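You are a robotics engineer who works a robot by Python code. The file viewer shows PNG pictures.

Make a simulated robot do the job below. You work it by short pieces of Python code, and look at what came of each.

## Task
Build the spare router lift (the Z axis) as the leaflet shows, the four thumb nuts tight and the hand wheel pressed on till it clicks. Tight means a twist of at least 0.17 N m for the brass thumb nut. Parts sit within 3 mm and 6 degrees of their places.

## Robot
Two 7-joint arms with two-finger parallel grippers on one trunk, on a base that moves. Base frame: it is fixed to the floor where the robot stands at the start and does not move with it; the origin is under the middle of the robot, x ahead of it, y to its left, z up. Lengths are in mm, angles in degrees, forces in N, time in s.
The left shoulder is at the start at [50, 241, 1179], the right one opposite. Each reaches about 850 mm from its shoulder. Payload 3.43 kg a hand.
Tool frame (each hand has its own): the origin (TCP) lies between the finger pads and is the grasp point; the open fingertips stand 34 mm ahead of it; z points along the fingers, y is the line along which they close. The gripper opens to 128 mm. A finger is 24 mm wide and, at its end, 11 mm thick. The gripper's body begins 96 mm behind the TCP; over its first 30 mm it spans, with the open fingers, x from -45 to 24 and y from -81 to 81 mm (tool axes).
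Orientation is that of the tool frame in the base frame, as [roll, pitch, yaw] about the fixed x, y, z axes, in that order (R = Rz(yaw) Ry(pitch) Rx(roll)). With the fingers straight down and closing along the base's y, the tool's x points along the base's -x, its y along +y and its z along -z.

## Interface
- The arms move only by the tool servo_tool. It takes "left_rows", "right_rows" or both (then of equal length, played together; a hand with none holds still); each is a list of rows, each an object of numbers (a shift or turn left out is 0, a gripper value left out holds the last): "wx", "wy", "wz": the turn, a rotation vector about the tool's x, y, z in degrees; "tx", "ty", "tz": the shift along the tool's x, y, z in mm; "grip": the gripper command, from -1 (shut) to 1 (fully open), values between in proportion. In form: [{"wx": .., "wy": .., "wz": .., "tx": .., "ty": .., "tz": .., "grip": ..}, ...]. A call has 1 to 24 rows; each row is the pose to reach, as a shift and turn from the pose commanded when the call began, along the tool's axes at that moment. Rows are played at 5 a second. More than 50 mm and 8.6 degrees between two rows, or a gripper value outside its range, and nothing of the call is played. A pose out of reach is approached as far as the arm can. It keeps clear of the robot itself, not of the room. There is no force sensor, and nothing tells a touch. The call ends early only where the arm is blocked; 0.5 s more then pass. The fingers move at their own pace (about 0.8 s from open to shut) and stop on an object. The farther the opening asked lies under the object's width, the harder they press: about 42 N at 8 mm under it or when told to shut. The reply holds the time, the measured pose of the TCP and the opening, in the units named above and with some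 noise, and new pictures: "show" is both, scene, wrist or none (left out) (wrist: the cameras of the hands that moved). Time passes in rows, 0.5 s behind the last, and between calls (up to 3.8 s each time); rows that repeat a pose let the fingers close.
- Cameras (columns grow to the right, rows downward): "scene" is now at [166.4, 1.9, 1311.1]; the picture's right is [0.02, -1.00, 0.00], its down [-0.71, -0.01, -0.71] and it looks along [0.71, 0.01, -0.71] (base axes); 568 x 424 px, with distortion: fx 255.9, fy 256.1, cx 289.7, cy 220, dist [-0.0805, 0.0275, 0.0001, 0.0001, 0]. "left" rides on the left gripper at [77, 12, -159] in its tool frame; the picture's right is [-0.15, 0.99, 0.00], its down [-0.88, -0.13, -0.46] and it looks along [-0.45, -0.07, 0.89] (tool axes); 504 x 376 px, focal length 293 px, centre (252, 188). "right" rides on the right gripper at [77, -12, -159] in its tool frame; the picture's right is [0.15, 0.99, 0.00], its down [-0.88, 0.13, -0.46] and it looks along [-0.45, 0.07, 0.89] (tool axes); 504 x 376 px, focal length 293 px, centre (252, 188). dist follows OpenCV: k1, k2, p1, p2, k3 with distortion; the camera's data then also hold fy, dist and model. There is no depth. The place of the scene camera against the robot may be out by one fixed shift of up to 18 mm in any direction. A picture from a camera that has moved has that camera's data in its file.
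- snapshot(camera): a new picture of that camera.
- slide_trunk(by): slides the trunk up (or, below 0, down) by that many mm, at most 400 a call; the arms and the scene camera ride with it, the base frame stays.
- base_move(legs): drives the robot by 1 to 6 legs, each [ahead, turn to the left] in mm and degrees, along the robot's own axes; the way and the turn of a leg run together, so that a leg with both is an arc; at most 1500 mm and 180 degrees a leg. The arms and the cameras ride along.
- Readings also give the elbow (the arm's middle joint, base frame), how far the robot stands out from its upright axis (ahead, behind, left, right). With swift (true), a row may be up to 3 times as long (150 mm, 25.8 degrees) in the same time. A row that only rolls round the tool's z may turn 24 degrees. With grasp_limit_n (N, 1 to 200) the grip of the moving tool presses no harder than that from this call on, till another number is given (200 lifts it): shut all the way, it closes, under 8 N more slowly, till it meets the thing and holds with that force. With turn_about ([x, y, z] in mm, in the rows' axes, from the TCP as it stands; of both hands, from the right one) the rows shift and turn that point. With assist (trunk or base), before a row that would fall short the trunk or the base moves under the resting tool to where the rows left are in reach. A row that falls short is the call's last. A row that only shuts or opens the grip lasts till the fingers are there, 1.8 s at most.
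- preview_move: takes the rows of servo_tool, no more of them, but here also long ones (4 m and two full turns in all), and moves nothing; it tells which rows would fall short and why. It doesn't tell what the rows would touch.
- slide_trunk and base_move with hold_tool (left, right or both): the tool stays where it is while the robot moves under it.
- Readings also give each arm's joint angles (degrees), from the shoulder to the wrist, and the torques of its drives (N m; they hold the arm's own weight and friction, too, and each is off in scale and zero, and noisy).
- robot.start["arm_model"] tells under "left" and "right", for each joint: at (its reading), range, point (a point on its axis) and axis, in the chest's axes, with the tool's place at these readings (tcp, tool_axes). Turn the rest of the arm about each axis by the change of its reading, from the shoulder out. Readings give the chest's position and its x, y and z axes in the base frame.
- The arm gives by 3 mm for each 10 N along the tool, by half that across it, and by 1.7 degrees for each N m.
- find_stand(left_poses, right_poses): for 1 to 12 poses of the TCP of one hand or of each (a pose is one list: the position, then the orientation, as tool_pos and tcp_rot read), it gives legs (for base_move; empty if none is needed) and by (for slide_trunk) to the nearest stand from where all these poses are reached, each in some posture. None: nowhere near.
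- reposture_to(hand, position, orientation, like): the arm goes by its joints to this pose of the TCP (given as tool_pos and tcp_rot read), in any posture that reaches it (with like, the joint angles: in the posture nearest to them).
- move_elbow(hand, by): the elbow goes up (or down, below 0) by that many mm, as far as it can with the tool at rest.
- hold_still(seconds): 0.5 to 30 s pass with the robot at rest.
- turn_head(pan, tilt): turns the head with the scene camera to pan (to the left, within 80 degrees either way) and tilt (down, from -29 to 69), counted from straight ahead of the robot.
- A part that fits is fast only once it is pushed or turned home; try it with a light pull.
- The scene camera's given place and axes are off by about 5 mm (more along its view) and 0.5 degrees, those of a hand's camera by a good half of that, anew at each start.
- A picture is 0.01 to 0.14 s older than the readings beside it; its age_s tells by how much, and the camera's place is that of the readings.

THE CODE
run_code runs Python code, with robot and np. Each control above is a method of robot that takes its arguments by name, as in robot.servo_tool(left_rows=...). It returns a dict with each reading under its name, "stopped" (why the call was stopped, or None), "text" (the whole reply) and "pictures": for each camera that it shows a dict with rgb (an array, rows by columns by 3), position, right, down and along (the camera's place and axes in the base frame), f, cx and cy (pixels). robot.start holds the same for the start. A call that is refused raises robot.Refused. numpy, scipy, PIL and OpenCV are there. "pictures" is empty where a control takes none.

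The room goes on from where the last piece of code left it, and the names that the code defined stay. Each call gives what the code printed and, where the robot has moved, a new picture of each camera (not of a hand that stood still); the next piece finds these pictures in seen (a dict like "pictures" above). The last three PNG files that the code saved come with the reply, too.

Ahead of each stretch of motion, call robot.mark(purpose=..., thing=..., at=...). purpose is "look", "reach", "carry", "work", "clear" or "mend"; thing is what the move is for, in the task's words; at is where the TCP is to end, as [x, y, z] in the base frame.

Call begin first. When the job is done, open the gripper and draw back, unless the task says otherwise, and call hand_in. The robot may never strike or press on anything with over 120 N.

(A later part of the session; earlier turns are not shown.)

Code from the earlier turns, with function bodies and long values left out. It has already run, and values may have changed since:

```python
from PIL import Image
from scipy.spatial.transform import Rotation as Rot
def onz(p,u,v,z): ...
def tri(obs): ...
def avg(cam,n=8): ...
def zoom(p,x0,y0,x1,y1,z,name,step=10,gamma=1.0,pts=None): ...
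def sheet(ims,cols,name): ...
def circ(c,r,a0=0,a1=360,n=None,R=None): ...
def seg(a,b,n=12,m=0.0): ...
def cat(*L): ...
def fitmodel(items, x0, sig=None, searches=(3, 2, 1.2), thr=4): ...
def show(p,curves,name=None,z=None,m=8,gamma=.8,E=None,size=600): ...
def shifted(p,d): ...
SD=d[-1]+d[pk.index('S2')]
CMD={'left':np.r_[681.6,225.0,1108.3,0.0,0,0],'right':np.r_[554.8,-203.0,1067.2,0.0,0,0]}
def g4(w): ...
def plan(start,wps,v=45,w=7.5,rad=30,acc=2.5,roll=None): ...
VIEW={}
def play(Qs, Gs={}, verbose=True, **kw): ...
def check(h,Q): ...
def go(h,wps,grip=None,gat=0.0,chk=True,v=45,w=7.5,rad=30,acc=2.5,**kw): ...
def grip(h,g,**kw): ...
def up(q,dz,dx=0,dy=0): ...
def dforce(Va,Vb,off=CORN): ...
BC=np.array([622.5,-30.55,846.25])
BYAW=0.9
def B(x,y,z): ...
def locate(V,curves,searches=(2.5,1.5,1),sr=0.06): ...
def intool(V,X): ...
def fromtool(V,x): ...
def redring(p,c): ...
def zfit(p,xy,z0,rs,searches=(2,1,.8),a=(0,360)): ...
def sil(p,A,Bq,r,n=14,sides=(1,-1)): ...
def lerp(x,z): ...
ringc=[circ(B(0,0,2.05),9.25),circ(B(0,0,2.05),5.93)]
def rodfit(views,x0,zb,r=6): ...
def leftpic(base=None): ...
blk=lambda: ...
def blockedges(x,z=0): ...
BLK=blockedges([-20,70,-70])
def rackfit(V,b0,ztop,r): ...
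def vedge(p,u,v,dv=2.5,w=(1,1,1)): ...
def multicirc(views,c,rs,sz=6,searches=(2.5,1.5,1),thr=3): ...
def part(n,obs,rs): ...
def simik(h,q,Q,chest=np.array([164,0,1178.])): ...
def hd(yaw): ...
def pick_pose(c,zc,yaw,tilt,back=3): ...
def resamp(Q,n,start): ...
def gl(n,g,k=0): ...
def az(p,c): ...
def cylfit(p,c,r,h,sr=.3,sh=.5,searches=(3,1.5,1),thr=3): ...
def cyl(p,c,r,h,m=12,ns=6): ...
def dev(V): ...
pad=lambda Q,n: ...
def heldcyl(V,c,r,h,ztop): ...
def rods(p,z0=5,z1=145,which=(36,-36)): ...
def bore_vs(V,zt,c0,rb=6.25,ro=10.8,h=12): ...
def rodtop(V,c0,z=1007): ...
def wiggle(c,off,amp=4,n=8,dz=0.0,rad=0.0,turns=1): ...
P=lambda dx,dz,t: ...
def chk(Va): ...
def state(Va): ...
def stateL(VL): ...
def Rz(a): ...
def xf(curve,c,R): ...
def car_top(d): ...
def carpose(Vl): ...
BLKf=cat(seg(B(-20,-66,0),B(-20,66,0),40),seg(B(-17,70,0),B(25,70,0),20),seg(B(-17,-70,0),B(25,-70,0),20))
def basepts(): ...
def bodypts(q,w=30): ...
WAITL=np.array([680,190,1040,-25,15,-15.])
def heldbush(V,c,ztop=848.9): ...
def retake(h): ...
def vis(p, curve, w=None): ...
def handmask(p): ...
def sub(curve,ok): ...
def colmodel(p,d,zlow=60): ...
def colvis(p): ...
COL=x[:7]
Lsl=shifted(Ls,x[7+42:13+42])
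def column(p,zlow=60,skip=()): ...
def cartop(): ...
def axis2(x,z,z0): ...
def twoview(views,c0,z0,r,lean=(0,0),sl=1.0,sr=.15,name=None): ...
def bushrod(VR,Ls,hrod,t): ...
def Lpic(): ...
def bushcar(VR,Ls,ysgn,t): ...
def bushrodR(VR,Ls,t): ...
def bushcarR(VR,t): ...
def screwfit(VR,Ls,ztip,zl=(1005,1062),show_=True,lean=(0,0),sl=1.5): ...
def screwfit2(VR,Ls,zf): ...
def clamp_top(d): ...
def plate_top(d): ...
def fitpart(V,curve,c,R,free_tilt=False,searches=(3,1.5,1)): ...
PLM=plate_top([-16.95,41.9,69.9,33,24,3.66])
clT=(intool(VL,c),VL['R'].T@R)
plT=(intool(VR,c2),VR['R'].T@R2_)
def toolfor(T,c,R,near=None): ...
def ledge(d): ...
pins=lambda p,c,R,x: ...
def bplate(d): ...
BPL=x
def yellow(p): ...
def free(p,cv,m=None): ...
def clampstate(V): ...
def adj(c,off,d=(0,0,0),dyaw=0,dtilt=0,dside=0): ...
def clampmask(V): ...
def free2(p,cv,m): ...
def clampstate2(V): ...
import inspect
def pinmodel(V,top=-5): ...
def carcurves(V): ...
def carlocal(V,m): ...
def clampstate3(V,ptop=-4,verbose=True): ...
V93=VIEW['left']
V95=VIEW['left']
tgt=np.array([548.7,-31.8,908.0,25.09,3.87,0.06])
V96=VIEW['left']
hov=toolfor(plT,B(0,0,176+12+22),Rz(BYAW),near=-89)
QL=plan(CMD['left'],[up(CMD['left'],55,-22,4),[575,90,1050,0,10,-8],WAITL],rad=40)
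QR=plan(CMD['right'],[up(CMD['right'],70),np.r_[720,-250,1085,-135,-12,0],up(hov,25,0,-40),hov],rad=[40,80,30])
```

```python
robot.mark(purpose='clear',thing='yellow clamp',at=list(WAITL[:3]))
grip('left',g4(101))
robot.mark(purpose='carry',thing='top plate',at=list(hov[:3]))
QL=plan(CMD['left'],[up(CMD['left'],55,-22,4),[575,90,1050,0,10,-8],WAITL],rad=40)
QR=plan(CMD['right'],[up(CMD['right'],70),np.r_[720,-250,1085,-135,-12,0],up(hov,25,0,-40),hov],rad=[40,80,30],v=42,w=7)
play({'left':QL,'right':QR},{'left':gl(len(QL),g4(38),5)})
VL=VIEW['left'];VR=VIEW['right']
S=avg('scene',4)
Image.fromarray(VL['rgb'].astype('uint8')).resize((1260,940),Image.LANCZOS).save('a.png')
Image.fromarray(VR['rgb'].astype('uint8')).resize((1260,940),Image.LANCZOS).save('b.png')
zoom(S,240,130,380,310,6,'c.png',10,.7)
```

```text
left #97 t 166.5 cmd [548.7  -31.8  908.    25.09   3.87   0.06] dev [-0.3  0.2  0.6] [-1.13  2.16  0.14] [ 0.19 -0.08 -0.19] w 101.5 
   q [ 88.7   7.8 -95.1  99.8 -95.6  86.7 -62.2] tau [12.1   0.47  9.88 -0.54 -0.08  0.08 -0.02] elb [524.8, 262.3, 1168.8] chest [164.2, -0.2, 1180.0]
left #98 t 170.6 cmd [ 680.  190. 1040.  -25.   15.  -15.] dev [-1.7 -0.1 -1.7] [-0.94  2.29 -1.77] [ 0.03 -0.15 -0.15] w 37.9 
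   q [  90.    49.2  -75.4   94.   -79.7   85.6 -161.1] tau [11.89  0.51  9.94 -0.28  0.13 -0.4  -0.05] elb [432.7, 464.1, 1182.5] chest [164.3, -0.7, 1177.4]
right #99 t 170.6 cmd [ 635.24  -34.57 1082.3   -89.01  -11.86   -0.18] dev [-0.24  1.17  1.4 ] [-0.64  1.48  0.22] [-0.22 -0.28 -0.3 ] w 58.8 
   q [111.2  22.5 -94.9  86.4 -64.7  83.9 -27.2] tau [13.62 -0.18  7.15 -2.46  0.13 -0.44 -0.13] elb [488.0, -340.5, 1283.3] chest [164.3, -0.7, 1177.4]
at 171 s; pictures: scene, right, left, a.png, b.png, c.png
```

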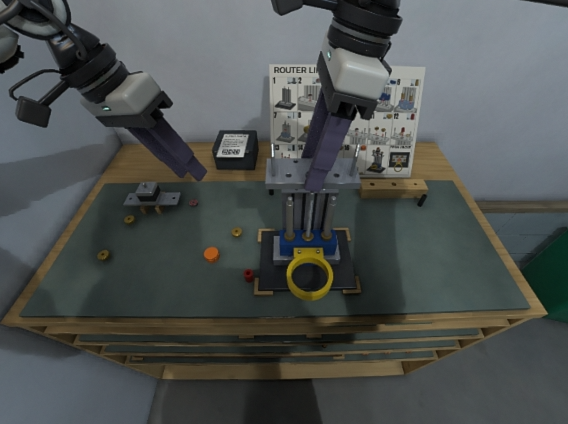

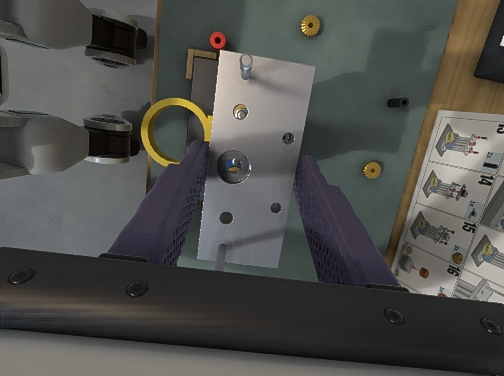

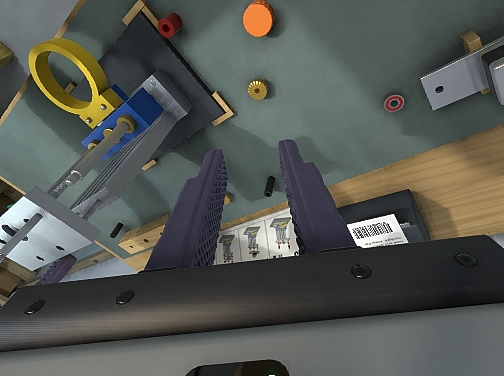

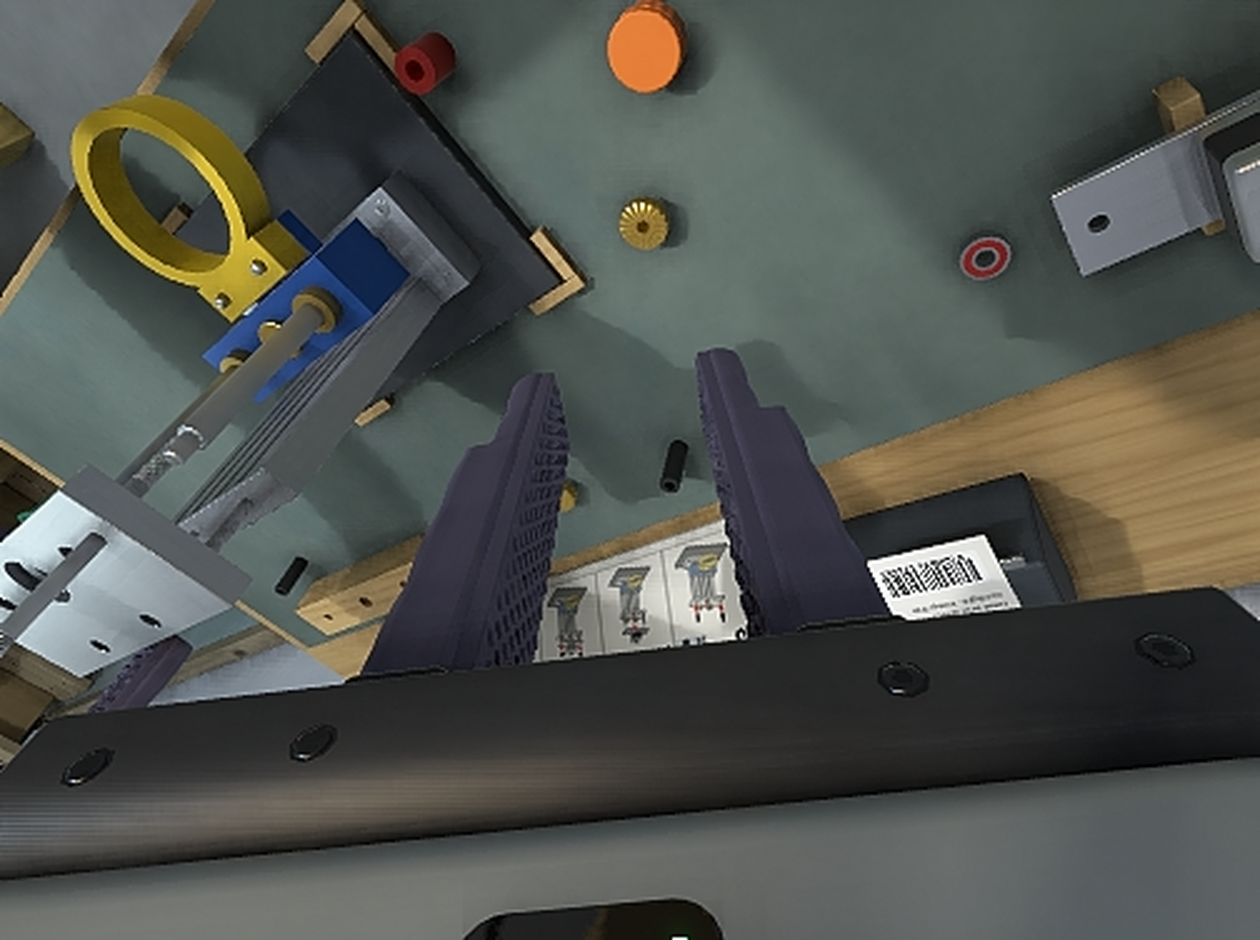

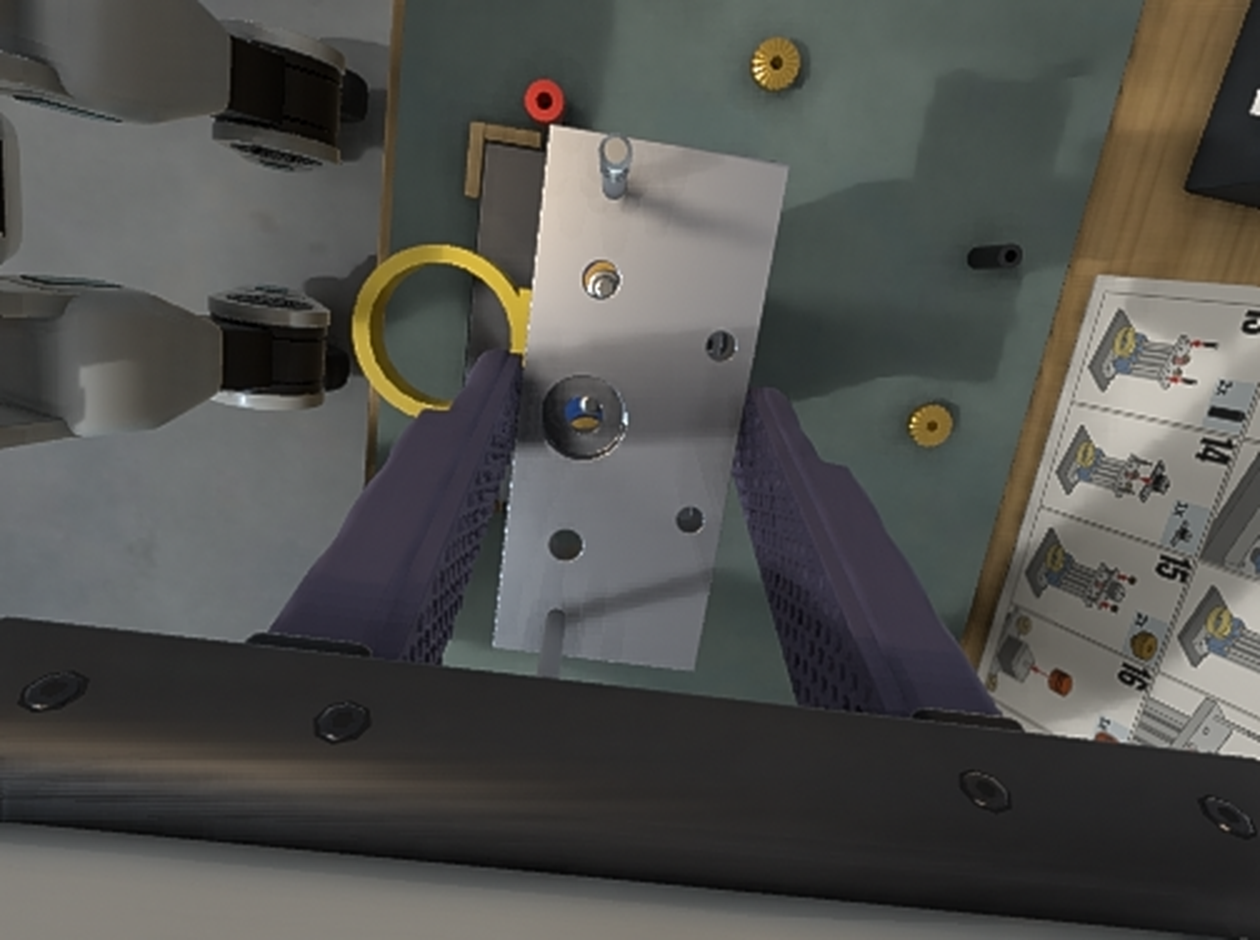

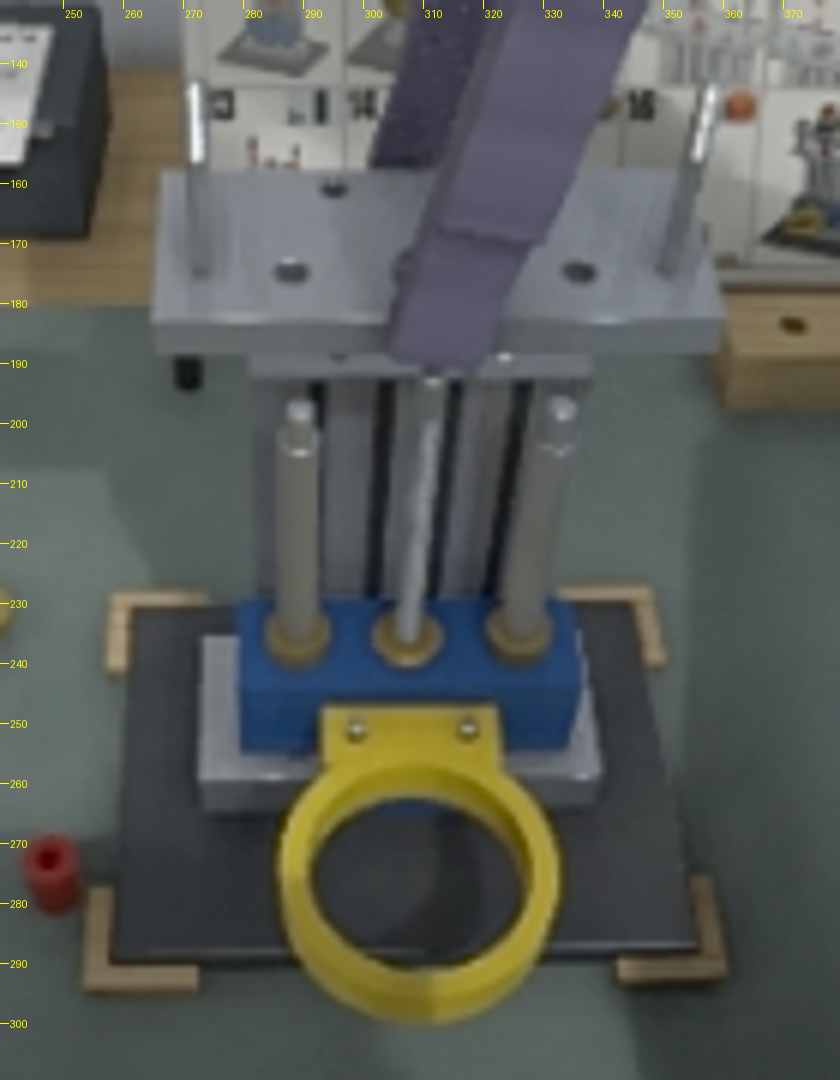

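```python
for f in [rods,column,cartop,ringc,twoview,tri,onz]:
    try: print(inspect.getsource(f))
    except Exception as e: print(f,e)
c,R,cvp=fitpart(VR,PLM,fromtool(VR,plT[0]),VR['R']@plT[1],True,(3,1.5,1))
print(fromtool(VR,plT[0]),B(0,0,210),Rot.from_matrix(R).as_rotvec(degrees=True))
zoom(VR,205,90,315,235,9,'a.png',10,.7)
zoom(VL,10,110,150,250,9,'b.png',10,.7)
show(VR,[cvp],'c.png',size=900)
```

```text
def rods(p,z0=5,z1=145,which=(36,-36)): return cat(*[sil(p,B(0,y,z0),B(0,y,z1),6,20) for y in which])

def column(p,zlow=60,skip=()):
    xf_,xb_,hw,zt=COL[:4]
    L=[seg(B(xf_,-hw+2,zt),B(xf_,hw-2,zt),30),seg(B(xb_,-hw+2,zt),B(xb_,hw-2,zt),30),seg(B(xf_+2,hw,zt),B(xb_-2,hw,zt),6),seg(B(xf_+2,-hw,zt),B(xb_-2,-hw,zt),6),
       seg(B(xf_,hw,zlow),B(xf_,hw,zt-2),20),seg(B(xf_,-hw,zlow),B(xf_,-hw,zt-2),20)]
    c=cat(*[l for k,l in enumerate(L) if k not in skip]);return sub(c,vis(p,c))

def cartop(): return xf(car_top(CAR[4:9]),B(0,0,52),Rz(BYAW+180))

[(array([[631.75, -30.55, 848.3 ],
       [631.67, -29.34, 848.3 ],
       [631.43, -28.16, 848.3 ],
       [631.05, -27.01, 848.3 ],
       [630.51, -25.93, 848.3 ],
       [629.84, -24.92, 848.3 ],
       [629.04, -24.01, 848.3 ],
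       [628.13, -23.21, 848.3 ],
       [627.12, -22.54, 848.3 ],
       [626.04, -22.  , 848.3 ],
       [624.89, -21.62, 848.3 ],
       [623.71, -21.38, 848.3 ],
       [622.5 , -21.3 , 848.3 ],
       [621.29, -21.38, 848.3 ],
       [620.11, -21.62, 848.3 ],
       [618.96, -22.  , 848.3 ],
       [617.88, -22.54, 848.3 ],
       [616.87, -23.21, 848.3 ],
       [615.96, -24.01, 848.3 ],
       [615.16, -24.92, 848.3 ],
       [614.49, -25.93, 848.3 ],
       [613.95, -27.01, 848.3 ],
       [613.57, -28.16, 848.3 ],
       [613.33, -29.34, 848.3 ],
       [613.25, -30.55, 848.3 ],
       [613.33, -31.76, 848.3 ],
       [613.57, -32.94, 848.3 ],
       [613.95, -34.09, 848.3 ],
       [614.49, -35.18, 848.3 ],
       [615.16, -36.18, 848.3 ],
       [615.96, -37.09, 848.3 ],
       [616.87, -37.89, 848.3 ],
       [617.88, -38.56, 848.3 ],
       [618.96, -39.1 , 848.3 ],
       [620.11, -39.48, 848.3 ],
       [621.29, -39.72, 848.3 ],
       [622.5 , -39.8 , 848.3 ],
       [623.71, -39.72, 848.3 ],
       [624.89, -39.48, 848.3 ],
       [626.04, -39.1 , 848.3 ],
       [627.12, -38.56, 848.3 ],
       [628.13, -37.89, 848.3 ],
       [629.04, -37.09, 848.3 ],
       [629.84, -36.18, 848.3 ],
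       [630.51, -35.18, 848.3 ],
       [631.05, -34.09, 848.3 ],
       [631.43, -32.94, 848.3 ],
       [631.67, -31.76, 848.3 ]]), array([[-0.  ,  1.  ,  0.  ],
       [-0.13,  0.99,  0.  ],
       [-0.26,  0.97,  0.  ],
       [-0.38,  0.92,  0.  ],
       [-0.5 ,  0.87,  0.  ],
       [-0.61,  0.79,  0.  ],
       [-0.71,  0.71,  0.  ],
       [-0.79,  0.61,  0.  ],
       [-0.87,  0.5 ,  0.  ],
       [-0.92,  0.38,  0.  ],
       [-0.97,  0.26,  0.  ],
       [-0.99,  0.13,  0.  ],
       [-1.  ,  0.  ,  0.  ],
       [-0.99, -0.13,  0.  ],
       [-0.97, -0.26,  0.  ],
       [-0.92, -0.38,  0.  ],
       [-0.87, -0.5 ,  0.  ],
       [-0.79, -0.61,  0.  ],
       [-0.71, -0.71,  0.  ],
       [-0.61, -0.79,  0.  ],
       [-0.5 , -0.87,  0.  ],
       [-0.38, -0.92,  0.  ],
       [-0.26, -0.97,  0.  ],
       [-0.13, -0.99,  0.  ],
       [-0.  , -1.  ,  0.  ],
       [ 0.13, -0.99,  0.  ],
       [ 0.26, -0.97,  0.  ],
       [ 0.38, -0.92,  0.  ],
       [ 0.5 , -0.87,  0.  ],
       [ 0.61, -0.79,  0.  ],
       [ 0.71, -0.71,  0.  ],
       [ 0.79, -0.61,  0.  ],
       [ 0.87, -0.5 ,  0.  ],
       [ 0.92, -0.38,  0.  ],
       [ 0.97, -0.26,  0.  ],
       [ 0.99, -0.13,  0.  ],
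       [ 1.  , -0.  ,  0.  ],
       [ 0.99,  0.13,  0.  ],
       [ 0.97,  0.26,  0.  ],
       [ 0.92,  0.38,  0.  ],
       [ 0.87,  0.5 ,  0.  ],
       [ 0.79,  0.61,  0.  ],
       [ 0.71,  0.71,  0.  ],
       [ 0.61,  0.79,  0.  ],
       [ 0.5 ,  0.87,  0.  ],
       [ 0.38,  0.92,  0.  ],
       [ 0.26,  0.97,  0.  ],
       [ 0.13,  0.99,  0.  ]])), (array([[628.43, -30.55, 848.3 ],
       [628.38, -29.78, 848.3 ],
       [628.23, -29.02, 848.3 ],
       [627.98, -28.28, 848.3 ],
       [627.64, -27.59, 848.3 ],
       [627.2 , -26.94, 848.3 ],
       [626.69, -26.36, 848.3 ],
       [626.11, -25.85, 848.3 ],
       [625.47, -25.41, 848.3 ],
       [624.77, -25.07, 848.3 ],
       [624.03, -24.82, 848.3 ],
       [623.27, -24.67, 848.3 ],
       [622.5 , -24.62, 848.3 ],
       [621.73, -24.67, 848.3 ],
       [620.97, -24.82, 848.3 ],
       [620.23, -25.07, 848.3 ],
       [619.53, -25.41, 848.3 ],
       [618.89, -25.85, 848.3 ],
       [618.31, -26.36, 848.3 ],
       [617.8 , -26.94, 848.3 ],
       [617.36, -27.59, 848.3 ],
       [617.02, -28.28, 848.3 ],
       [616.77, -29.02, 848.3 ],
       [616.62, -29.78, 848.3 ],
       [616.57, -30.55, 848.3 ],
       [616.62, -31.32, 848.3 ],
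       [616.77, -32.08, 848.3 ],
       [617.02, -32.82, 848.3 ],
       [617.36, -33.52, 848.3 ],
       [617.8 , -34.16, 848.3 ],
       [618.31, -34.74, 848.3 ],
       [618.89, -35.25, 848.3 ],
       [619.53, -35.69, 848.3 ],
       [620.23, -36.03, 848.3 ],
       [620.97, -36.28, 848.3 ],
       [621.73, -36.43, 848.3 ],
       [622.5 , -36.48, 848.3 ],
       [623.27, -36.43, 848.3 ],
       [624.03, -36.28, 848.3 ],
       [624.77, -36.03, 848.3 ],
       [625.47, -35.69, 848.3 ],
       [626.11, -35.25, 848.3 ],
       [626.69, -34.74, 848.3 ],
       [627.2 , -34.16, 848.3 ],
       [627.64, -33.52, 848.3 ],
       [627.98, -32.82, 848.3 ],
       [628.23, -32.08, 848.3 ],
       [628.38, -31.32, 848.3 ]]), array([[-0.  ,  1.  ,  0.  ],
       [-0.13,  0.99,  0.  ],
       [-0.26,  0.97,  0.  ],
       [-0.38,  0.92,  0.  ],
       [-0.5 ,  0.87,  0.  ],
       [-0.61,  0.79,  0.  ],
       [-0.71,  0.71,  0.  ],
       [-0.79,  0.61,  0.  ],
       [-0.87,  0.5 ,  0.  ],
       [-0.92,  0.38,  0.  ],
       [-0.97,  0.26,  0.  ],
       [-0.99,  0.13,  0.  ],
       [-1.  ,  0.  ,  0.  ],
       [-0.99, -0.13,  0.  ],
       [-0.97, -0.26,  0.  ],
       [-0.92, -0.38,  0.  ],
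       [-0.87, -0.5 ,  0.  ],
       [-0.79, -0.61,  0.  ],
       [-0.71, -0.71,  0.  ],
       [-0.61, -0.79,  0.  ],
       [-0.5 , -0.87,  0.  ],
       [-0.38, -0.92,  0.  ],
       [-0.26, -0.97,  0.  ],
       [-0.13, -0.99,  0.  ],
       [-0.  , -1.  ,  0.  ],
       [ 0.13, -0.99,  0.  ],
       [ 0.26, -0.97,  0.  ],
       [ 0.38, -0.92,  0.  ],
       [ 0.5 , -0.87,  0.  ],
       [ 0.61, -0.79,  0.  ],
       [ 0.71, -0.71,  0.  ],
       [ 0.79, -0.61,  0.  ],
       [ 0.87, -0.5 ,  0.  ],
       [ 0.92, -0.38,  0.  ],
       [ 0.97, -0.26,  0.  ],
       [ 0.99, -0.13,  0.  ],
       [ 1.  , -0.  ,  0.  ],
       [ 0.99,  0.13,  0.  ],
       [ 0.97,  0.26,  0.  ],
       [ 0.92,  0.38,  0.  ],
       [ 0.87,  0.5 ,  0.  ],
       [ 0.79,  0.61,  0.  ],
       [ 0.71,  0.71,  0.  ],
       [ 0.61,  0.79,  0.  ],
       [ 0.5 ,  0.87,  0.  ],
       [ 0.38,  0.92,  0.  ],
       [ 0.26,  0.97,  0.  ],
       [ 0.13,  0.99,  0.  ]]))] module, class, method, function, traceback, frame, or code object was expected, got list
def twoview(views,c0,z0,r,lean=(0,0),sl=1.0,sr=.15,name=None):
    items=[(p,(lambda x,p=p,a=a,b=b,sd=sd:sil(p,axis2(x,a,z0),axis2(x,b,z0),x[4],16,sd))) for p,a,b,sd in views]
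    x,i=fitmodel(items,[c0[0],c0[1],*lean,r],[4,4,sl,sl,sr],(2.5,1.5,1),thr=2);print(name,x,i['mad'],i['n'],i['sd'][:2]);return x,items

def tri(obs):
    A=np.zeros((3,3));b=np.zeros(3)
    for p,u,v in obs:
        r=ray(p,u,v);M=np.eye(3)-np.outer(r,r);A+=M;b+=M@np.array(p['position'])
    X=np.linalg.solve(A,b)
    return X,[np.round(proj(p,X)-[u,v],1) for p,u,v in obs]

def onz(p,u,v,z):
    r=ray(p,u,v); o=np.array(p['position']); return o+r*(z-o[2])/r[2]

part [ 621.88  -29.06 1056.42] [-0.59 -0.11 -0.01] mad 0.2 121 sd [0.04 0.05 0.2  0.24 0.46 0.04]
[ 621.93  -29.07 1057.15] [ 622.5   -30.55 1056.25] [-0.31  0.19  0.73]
at 171 s; pictures: a.png, b.png, c.png
```

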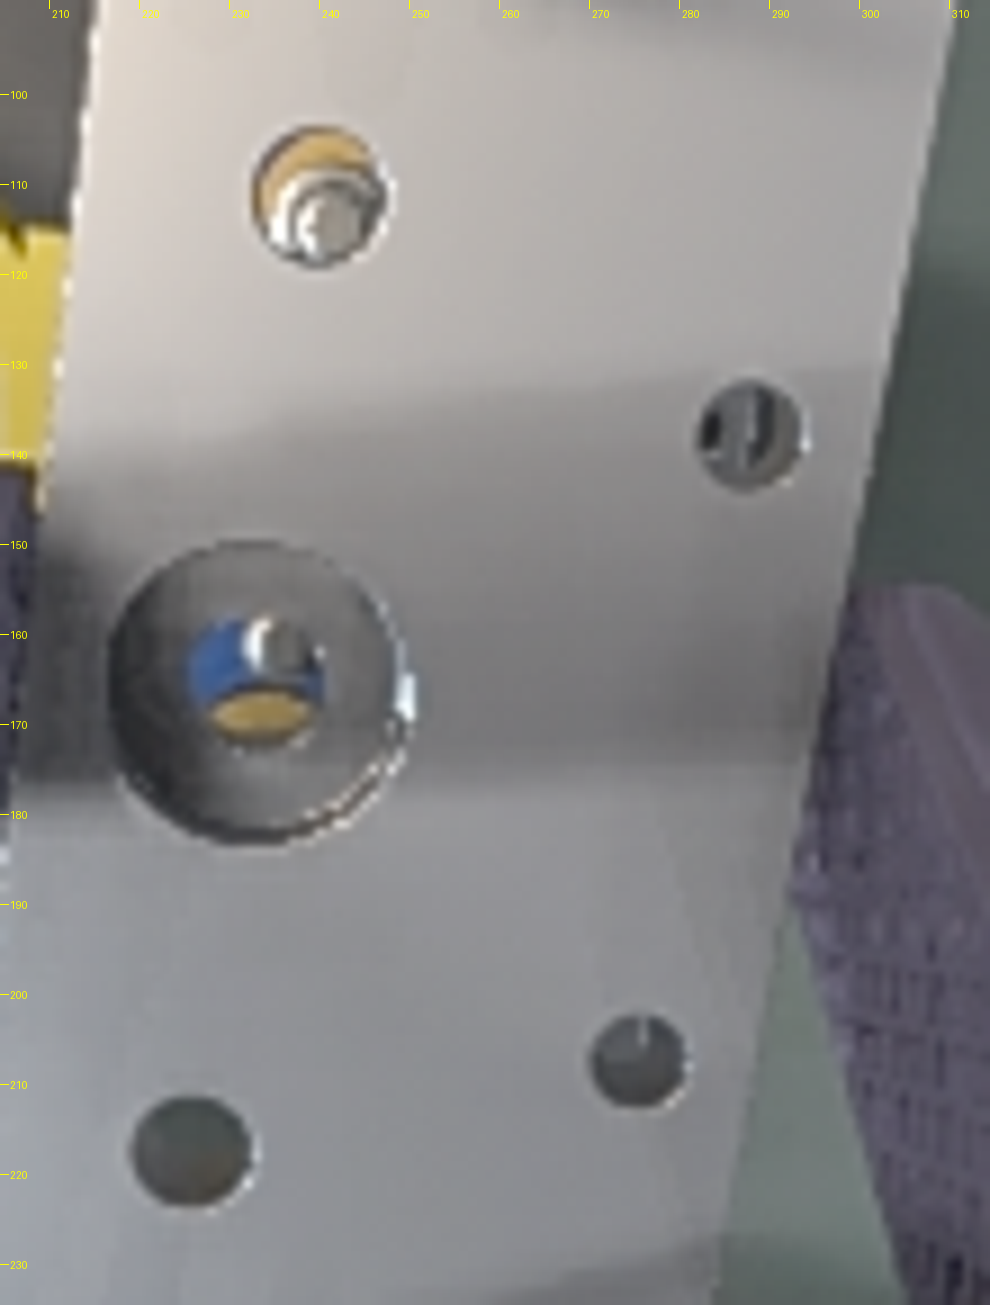

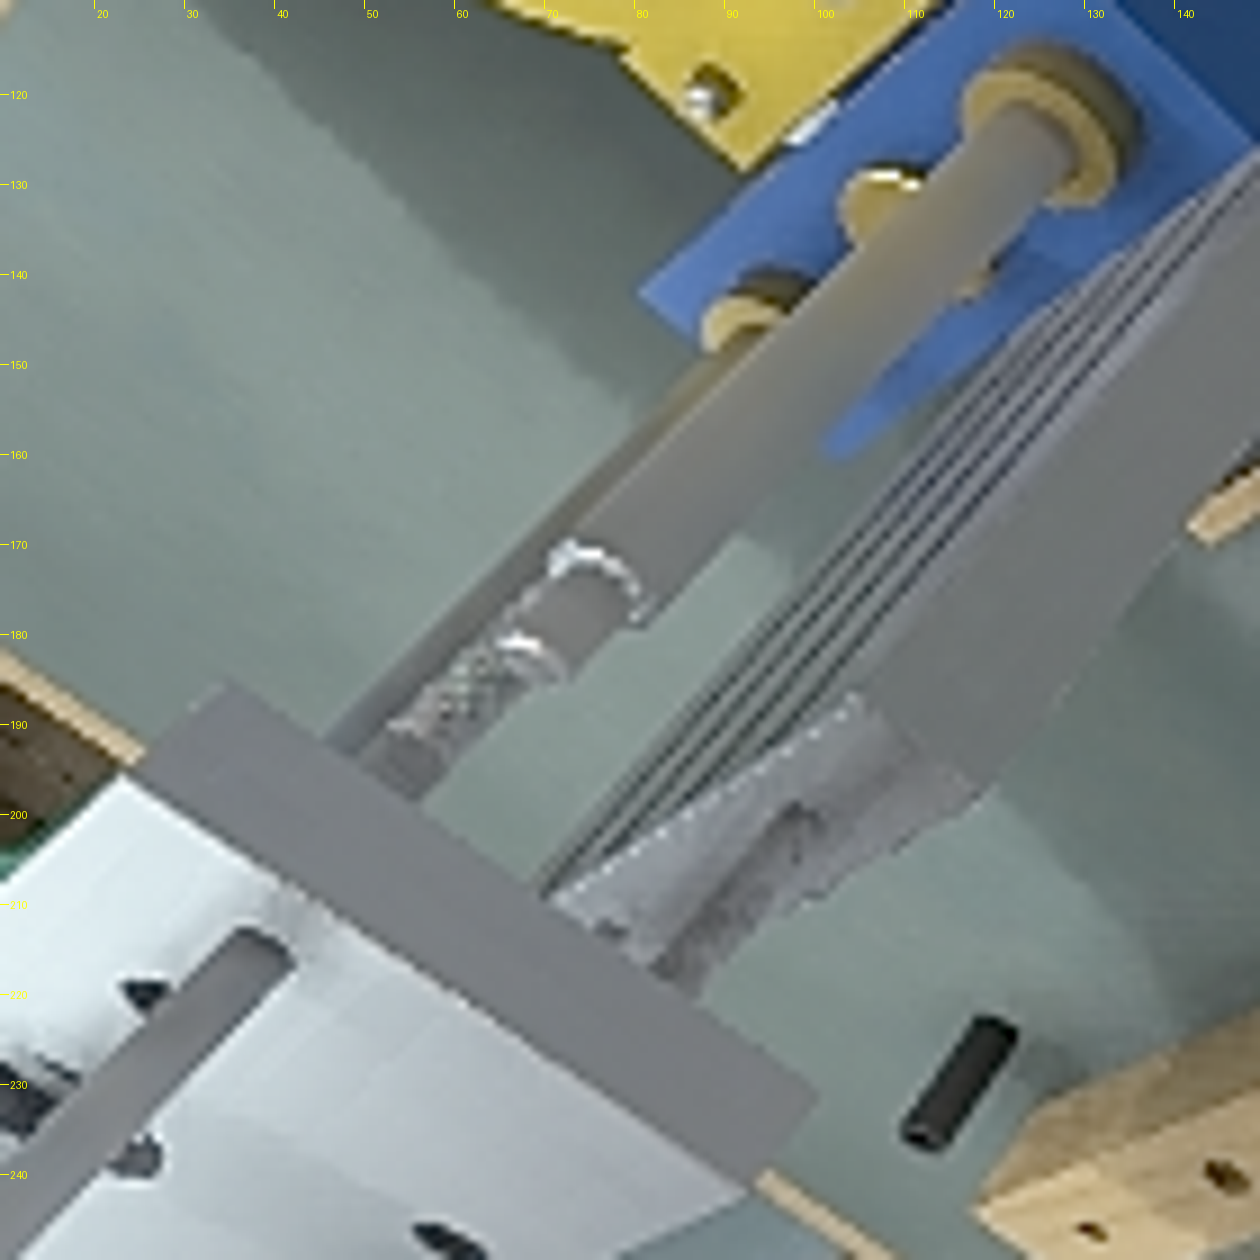

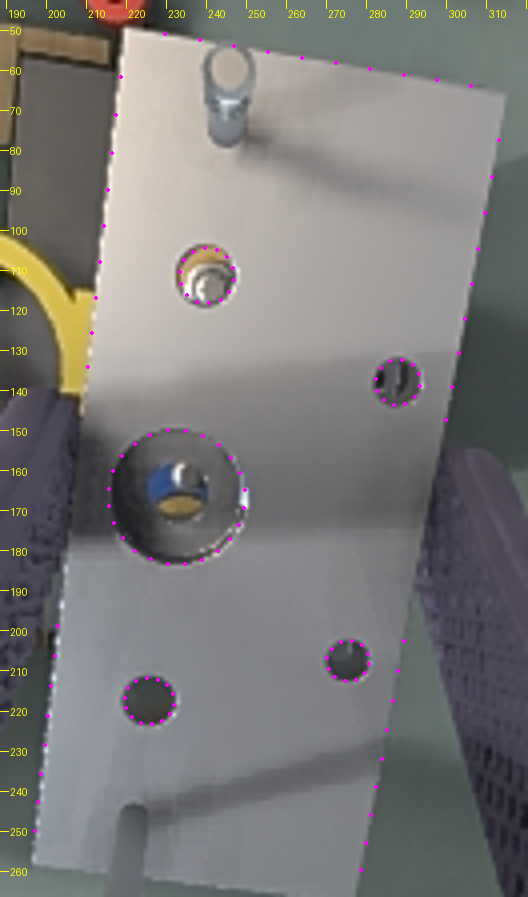

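```python
print(SD,BLK if np.size(BLK)<10 else type(BLK),type(BLKf),COL,Lsl['position'],VL['position'])
Sc=shifted(S,SD)
def statics(p): return cat(bplate(BPL),column(p))
a=show(Sc,[bplate(BPL),column(Sc),rods(Sc,60),xf(PLM,c,R),BLKf if isinstance(BLKf,tuple) else cat(*BLKf)],size=1000)
b=show(VL,[bplate(BPL),column(VL),rods(VL,60),BLKf if isinstance(BLKf,tuple) else cat(*BLKf),sub(xf(PLM,c,R),vis(VL,xf(PLM,c,R)))],size=1000)
sheet([a,b],2,'a.png')
```

```text
[ 2.22  8.7   3.05 -0.34  0.32 -0.13] <class 'tuple'> <class 'tuple'> [ 24.37  42.17  49.55 149.14  34.01  25.11   1.56] [ 599.7   285.14 1167.12] [ 599.02  285.14 1164.01]
at 171 s; pictures: a.png
```

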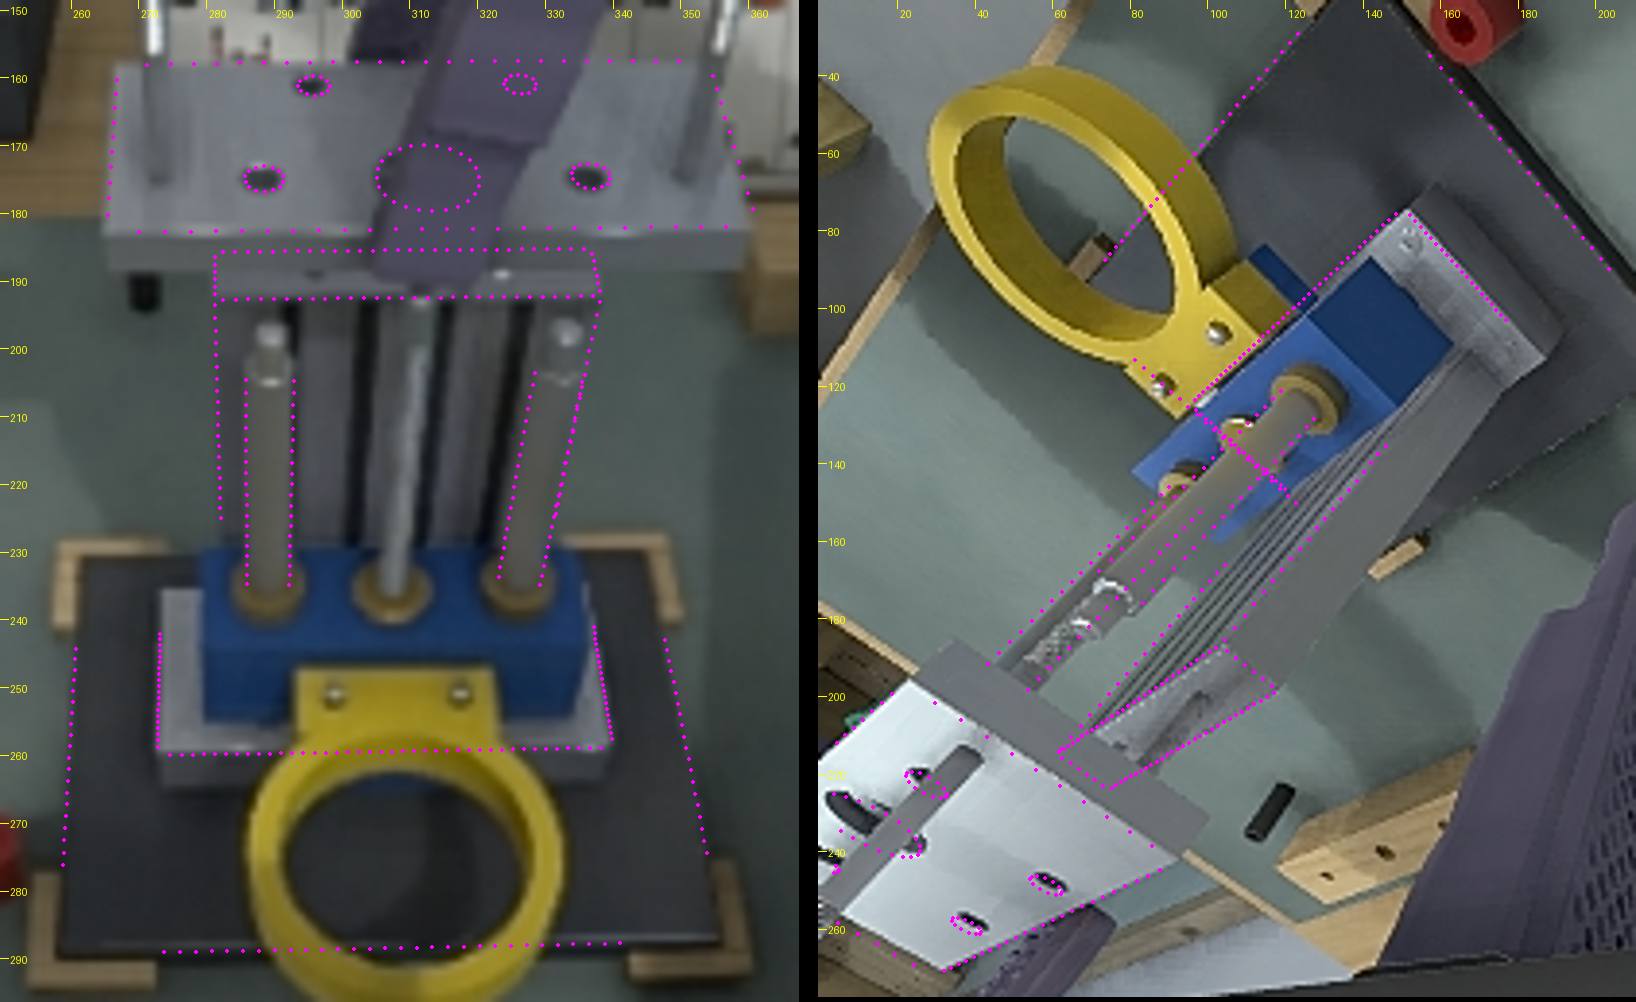

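```python
def rotv(v): return Rot.from_rotvec(np.radians(v)).as_matrix()
PLL=cat(seg([-15,70,0],[40,70,0],20),seg([-15,70,-12],[40,70,-12],20),seg([-17,70,-1.5],[-17,70,-10.5],5),seg([42,70,-1.5],[42,70,-10.5],5),seg([-17,68,0],[-17,25,0],12),seg([42,68,0],[42,-5,0],20),circ([33,24,0],3.5,n=14),circ([33,-24,0],3.5,n=14))
PLS=cat(seg([-17,68,0],[-17,12,0],16),seg([-17,-68,0],[-17,-22,0],14),seg([-17,68,-12],[-17,46,-12],8),seg([-17,-68,-12],[-17,-46,-12],8),seg([-15,70,0],[40,70,0],14),seg([-15,-70,0],[40,-70,0],14),seg([42,50,0],[42,18,0],10),circ([0,36,0],4.25,n=14),circ([0,-36,0],4.25,n=14),circ([33,24,0],3.5,n=12))
bl=BLKf[0];print(((bl-BC)@Rz(BYAW)).min(0),((bl-BC)@Rz(BYAW)).max(0))
def statL(p):
    xf_,xb_,hw,zt=COL[:4]
    return cat(seg(B(-45,BPL[1],BPL[3]),B(35,BPL[1],BPL[3]),20),seg(B(BPL[0],68,BPL[3]),B(BPL[0],20,BPL[3]),12),
      sub(BLKf,((bl-BC)@Rz(BYAW))[:,1]>45),seg(B(xb_,hw,30),B(xb_,hw,zt-2),24),seg(B(xf_,hw-2,zt),B(xf_,0,zt),14),seg(B(xb_,hw-2,zt),B(xb_,10,zt),14))
def statS(p):
    xf_,xb_,hw,zt=COL[:4]
    return cat(sub(bplate(BPL),np.abs(((bplate(BPL)[0]-BC)@Rz(BYAW))[:,1])>45),sub(BLKf,np.abs(((bl-BC)@Rz(BYAW))[:,1])>42),seg(B(xf_,hw,70),B(xf_,hw,zt-2),20),seg(B(xf_,hw-2,zt),B(xf_,8,zt),12),seg(B(xf_,-hw+2,zt),B(xf_,-8,zt),12),seg(B(xf_,-hw,125),B(xf_,-hw,zt-2),8))
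VLl=locate(VL,[statL(VL)],sr=.1);Sl=locate(Sc,[statS(Sc)],sr=.1)
def platefit(VR,VLl,Sl,useL=True):
    c0,R0,_=fitpart(VR,PLM,fromtool(VR,plT[0]),VR['R']@plT[1],True,(2,1.2,1))
    pose=lambda x:(c0+x[:3],rotv(x[3:6])@R0)
    items=[(Sl,lambda x:xf(PLS,*pose(x)))]+([(VLl,lambda x:xf(PLL,*pose(x)))] if useL else [])
    x,i=fitmodel(items,np.zeros(6),[2,2,2,.3,.3,.3],(2.5,1.5,1));c,R=pose(x)
    print('plate shift',x,'mad',i['mad'],'sd',i['sd']);print('plate in B',(c-BC)@Rz(BYAW),Rot.from_matrix(Rz(-BYAW)@R).as_rotvec(degrees=True))
    # right camera consistent with this plate pose
    Q=rotv(x[3:6]);pos=c+Q@(VR['position']-c0);return c,R,shifted(VR,np.r_[pos-VR['position'],x[3:6]])
pc,pR,VRl=platefit(VR,VLl,Sl)
def rodaxis(y,x,z): return B(x[0]*(z+8)/170.5,y+x[1]*(z+8)/170.5,z)
res={}
for nm,y,r,views in (('L',36,6,[(VLl,70,146,(1,-1)),(Sl,70,146,(1,-1))]),('R',-36,6,[(VLl,75,135,(1,)),(Sl,70,146,(1,-1))]),('S',0,4,[(Sl,70,165,(1,-1))])):
    items=[(p,(lambda x,p=p,a=a,b=b,sd=sd:sil(p,rodaxis(y,x,a),rodaxis(y,x,b),r+x[2],20,sd))) for p,a,b,sd in views]
    x,i=fitmodel(items,[0,0,0],[3,3,.2],(2.5,1.5,1),thr=2);res[nm]=(x,items);print(nm,x,i['mad'],i['n'],i['sd'])
a=show(Sl,[statS(Sl),xf(PLS,pc,pR)]+[it[1](res[n][0]) for n in res for it in res[n][1] if it[0] is Sl],size=1000)
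b=show(VLl,[statL(VLl),xf(PLL,pc,pR)]+[it[1](res[n][0]) for n in res for it in res[n][1] if it[0] is VLl],size=1000)
sheet([a,b],2,'a.png')
tips=[circ(B(0,36,162.5),4,n=16),circ(B(0,0,175),4,n=16),circ(B(33,24,175.5),3,n=16),circ(B(33,-24,175.5),3,n=16),circ(B(0,-36,162.5),4,n=16)]
show(VRl,tips,'b.png',size=1100)
```

```text
[-20. -70.   0.] [25. 70.  0.]
locate [-0.84  0.12  1.55 -0.03 -0.08 -0.07] mad 0.12 n 108 sd [0.56 0.59 0.6 ]
locate [ 0.39 -0.06 -0.15 -0.09  0.05  0.11] mad 0.15 n 143 sd [0.71 0.67 0.42]
part [ 621.88  -29.06 1056.42] [-0.6  -0.11 -0.01] mad 0.21 121 sd [0.04 0.05 0.2  0.24 0.46 0.04]
plate shift [-0.79  0.56  0.27  0.64 -0.31  0.09] mad 0.17 sd [0.06 0.09 0.07 0.05 0.1  0.07]
plate in B [ -1.37   2.07 210.44] [ 0.32 -0.12 -0.08]
L [-0.01  0.35 -0.  ] 0.11 78 [0.07 0.13 0.04]
R [1.55 1.49 0.9 ] 0.2 59 [0.19 0.18 0.1 ]
S [ 1.62 -1.09 -1.  ] 0.22 40 [2.95 0.49 0.1 ]
at 171 s; pictures: a.png, b.png
```

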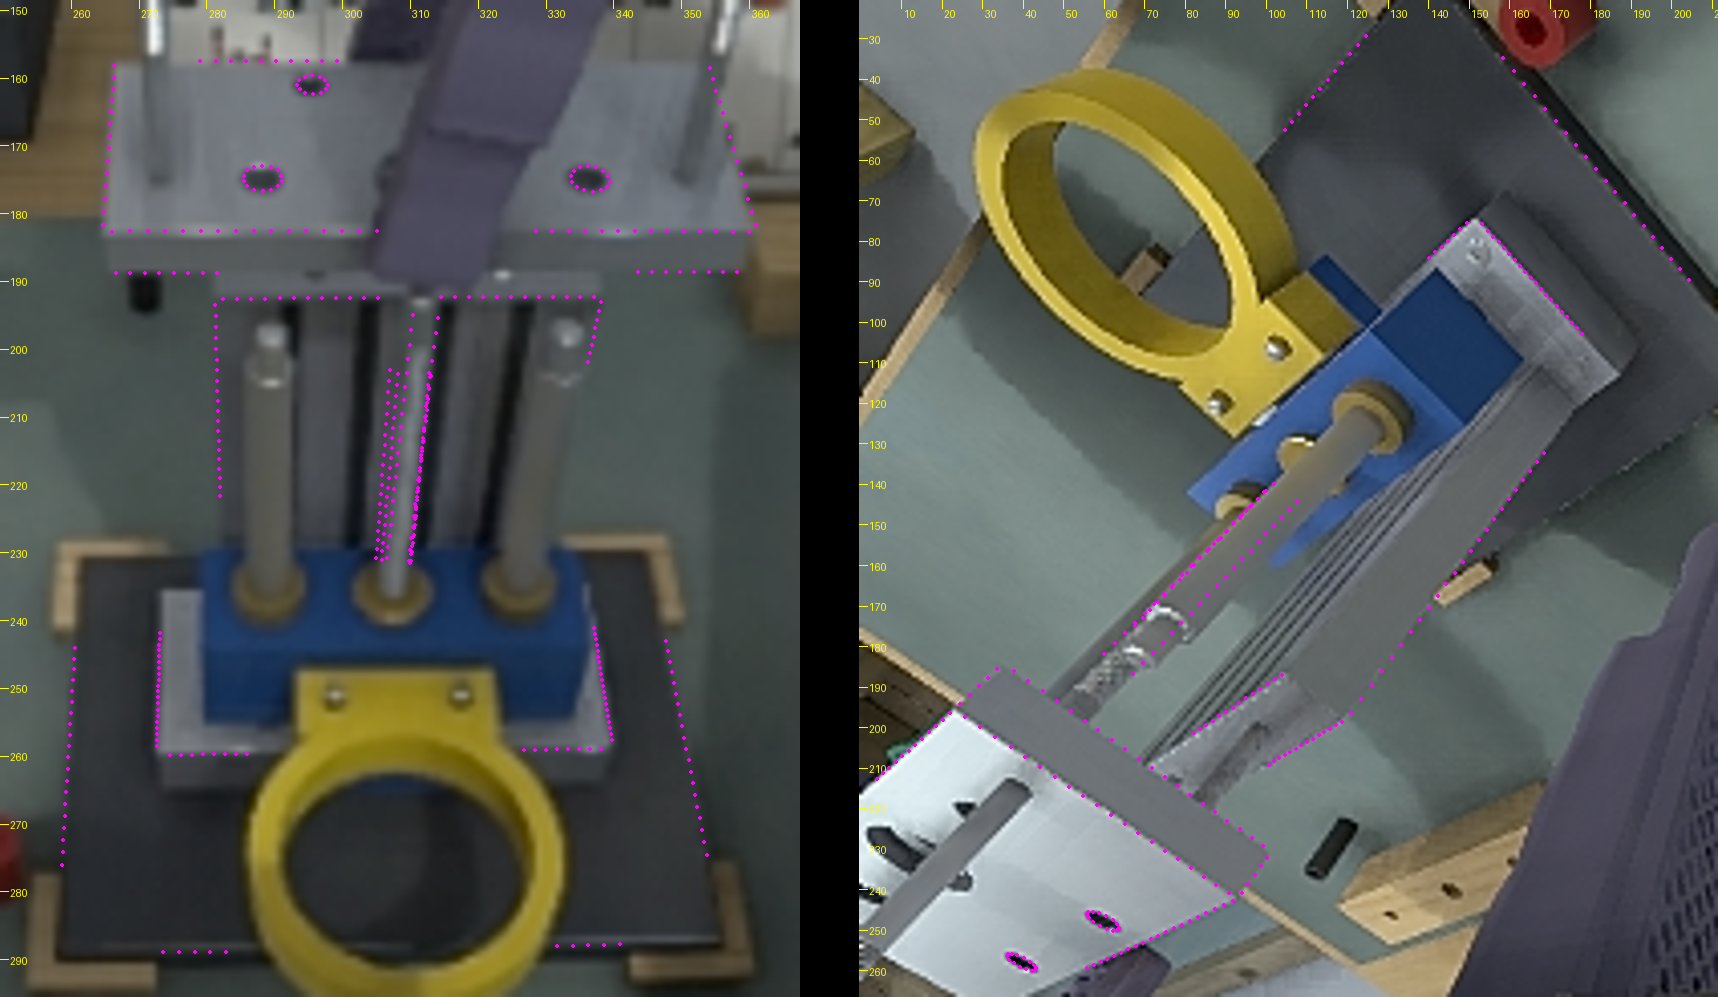

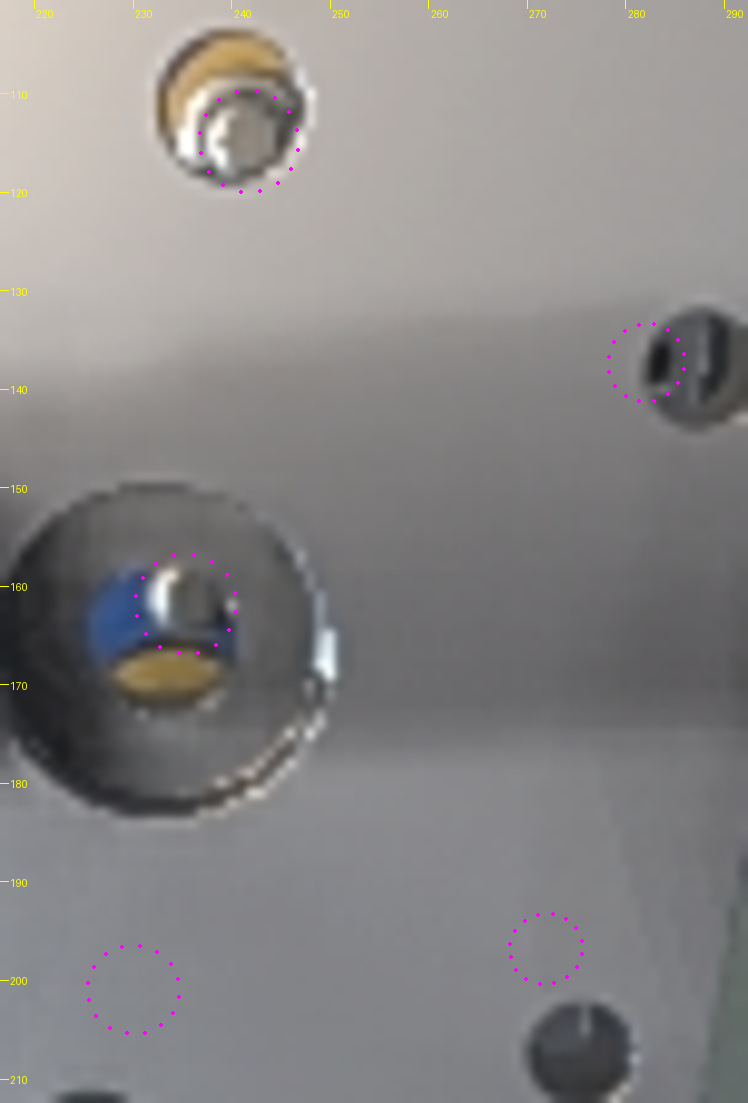

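```python
def rodcv(p,y,x,a,b,r,sd=(1,-1),n=20): return sil(p,rodaxis(y,x,a),rodaxis(y,x,b),r,n,sd)
x,i=fitmodel([(VLl,lambda x:rodcv(VLl,-36,x,75,135,6,(1,)))],[0,0],[3,.3],(2,1.2,1),thr=2);print(x,i['mad'])
x2,i=fitmodel([(VLl,lambda x:rodcv(VLl,-36,x,75,135,6,(-1,)))],[0,0],[3,.3],(2,1.2,1),thr=2);print(x2,i['mad'])
tp=lambda y,xx=(0,0):[circ(rodaxis(y,xx,162.5),4,n=12),circ(rodaxis(y,xx,150),6,n=14)]
a=show(Sl,tp(36)+tp(-36)+[circ(B(0,0,175),4,n=12),rodcv(Sl,-36,(0,0),70,146,6,n=8),rodcv(Sl,36,(0,0),70,146,6,n=8),circ(B(33,24,150),3,n=10),circ(B(33,-24,150),3,n=10)],size=950,m=5)
b=show(VLl,tp(36)+[rodcv(VLl,-36,(0,0),70,146,6,n=10),rodcv(VLl,36,(0,0),70,146,6,n=10),sil(VLl,B(33,24,150),B(33,24,170),3,6),sil(VLl,B(0,0,140),B(0,0,170),4,5)],size=950,m=5)
sheet([a,b],2,'a.png')
```

```text
[0.35 0.  ] 0.07
[0.99 0.  ] 0.09
at 171 s; pictures: a.png
```

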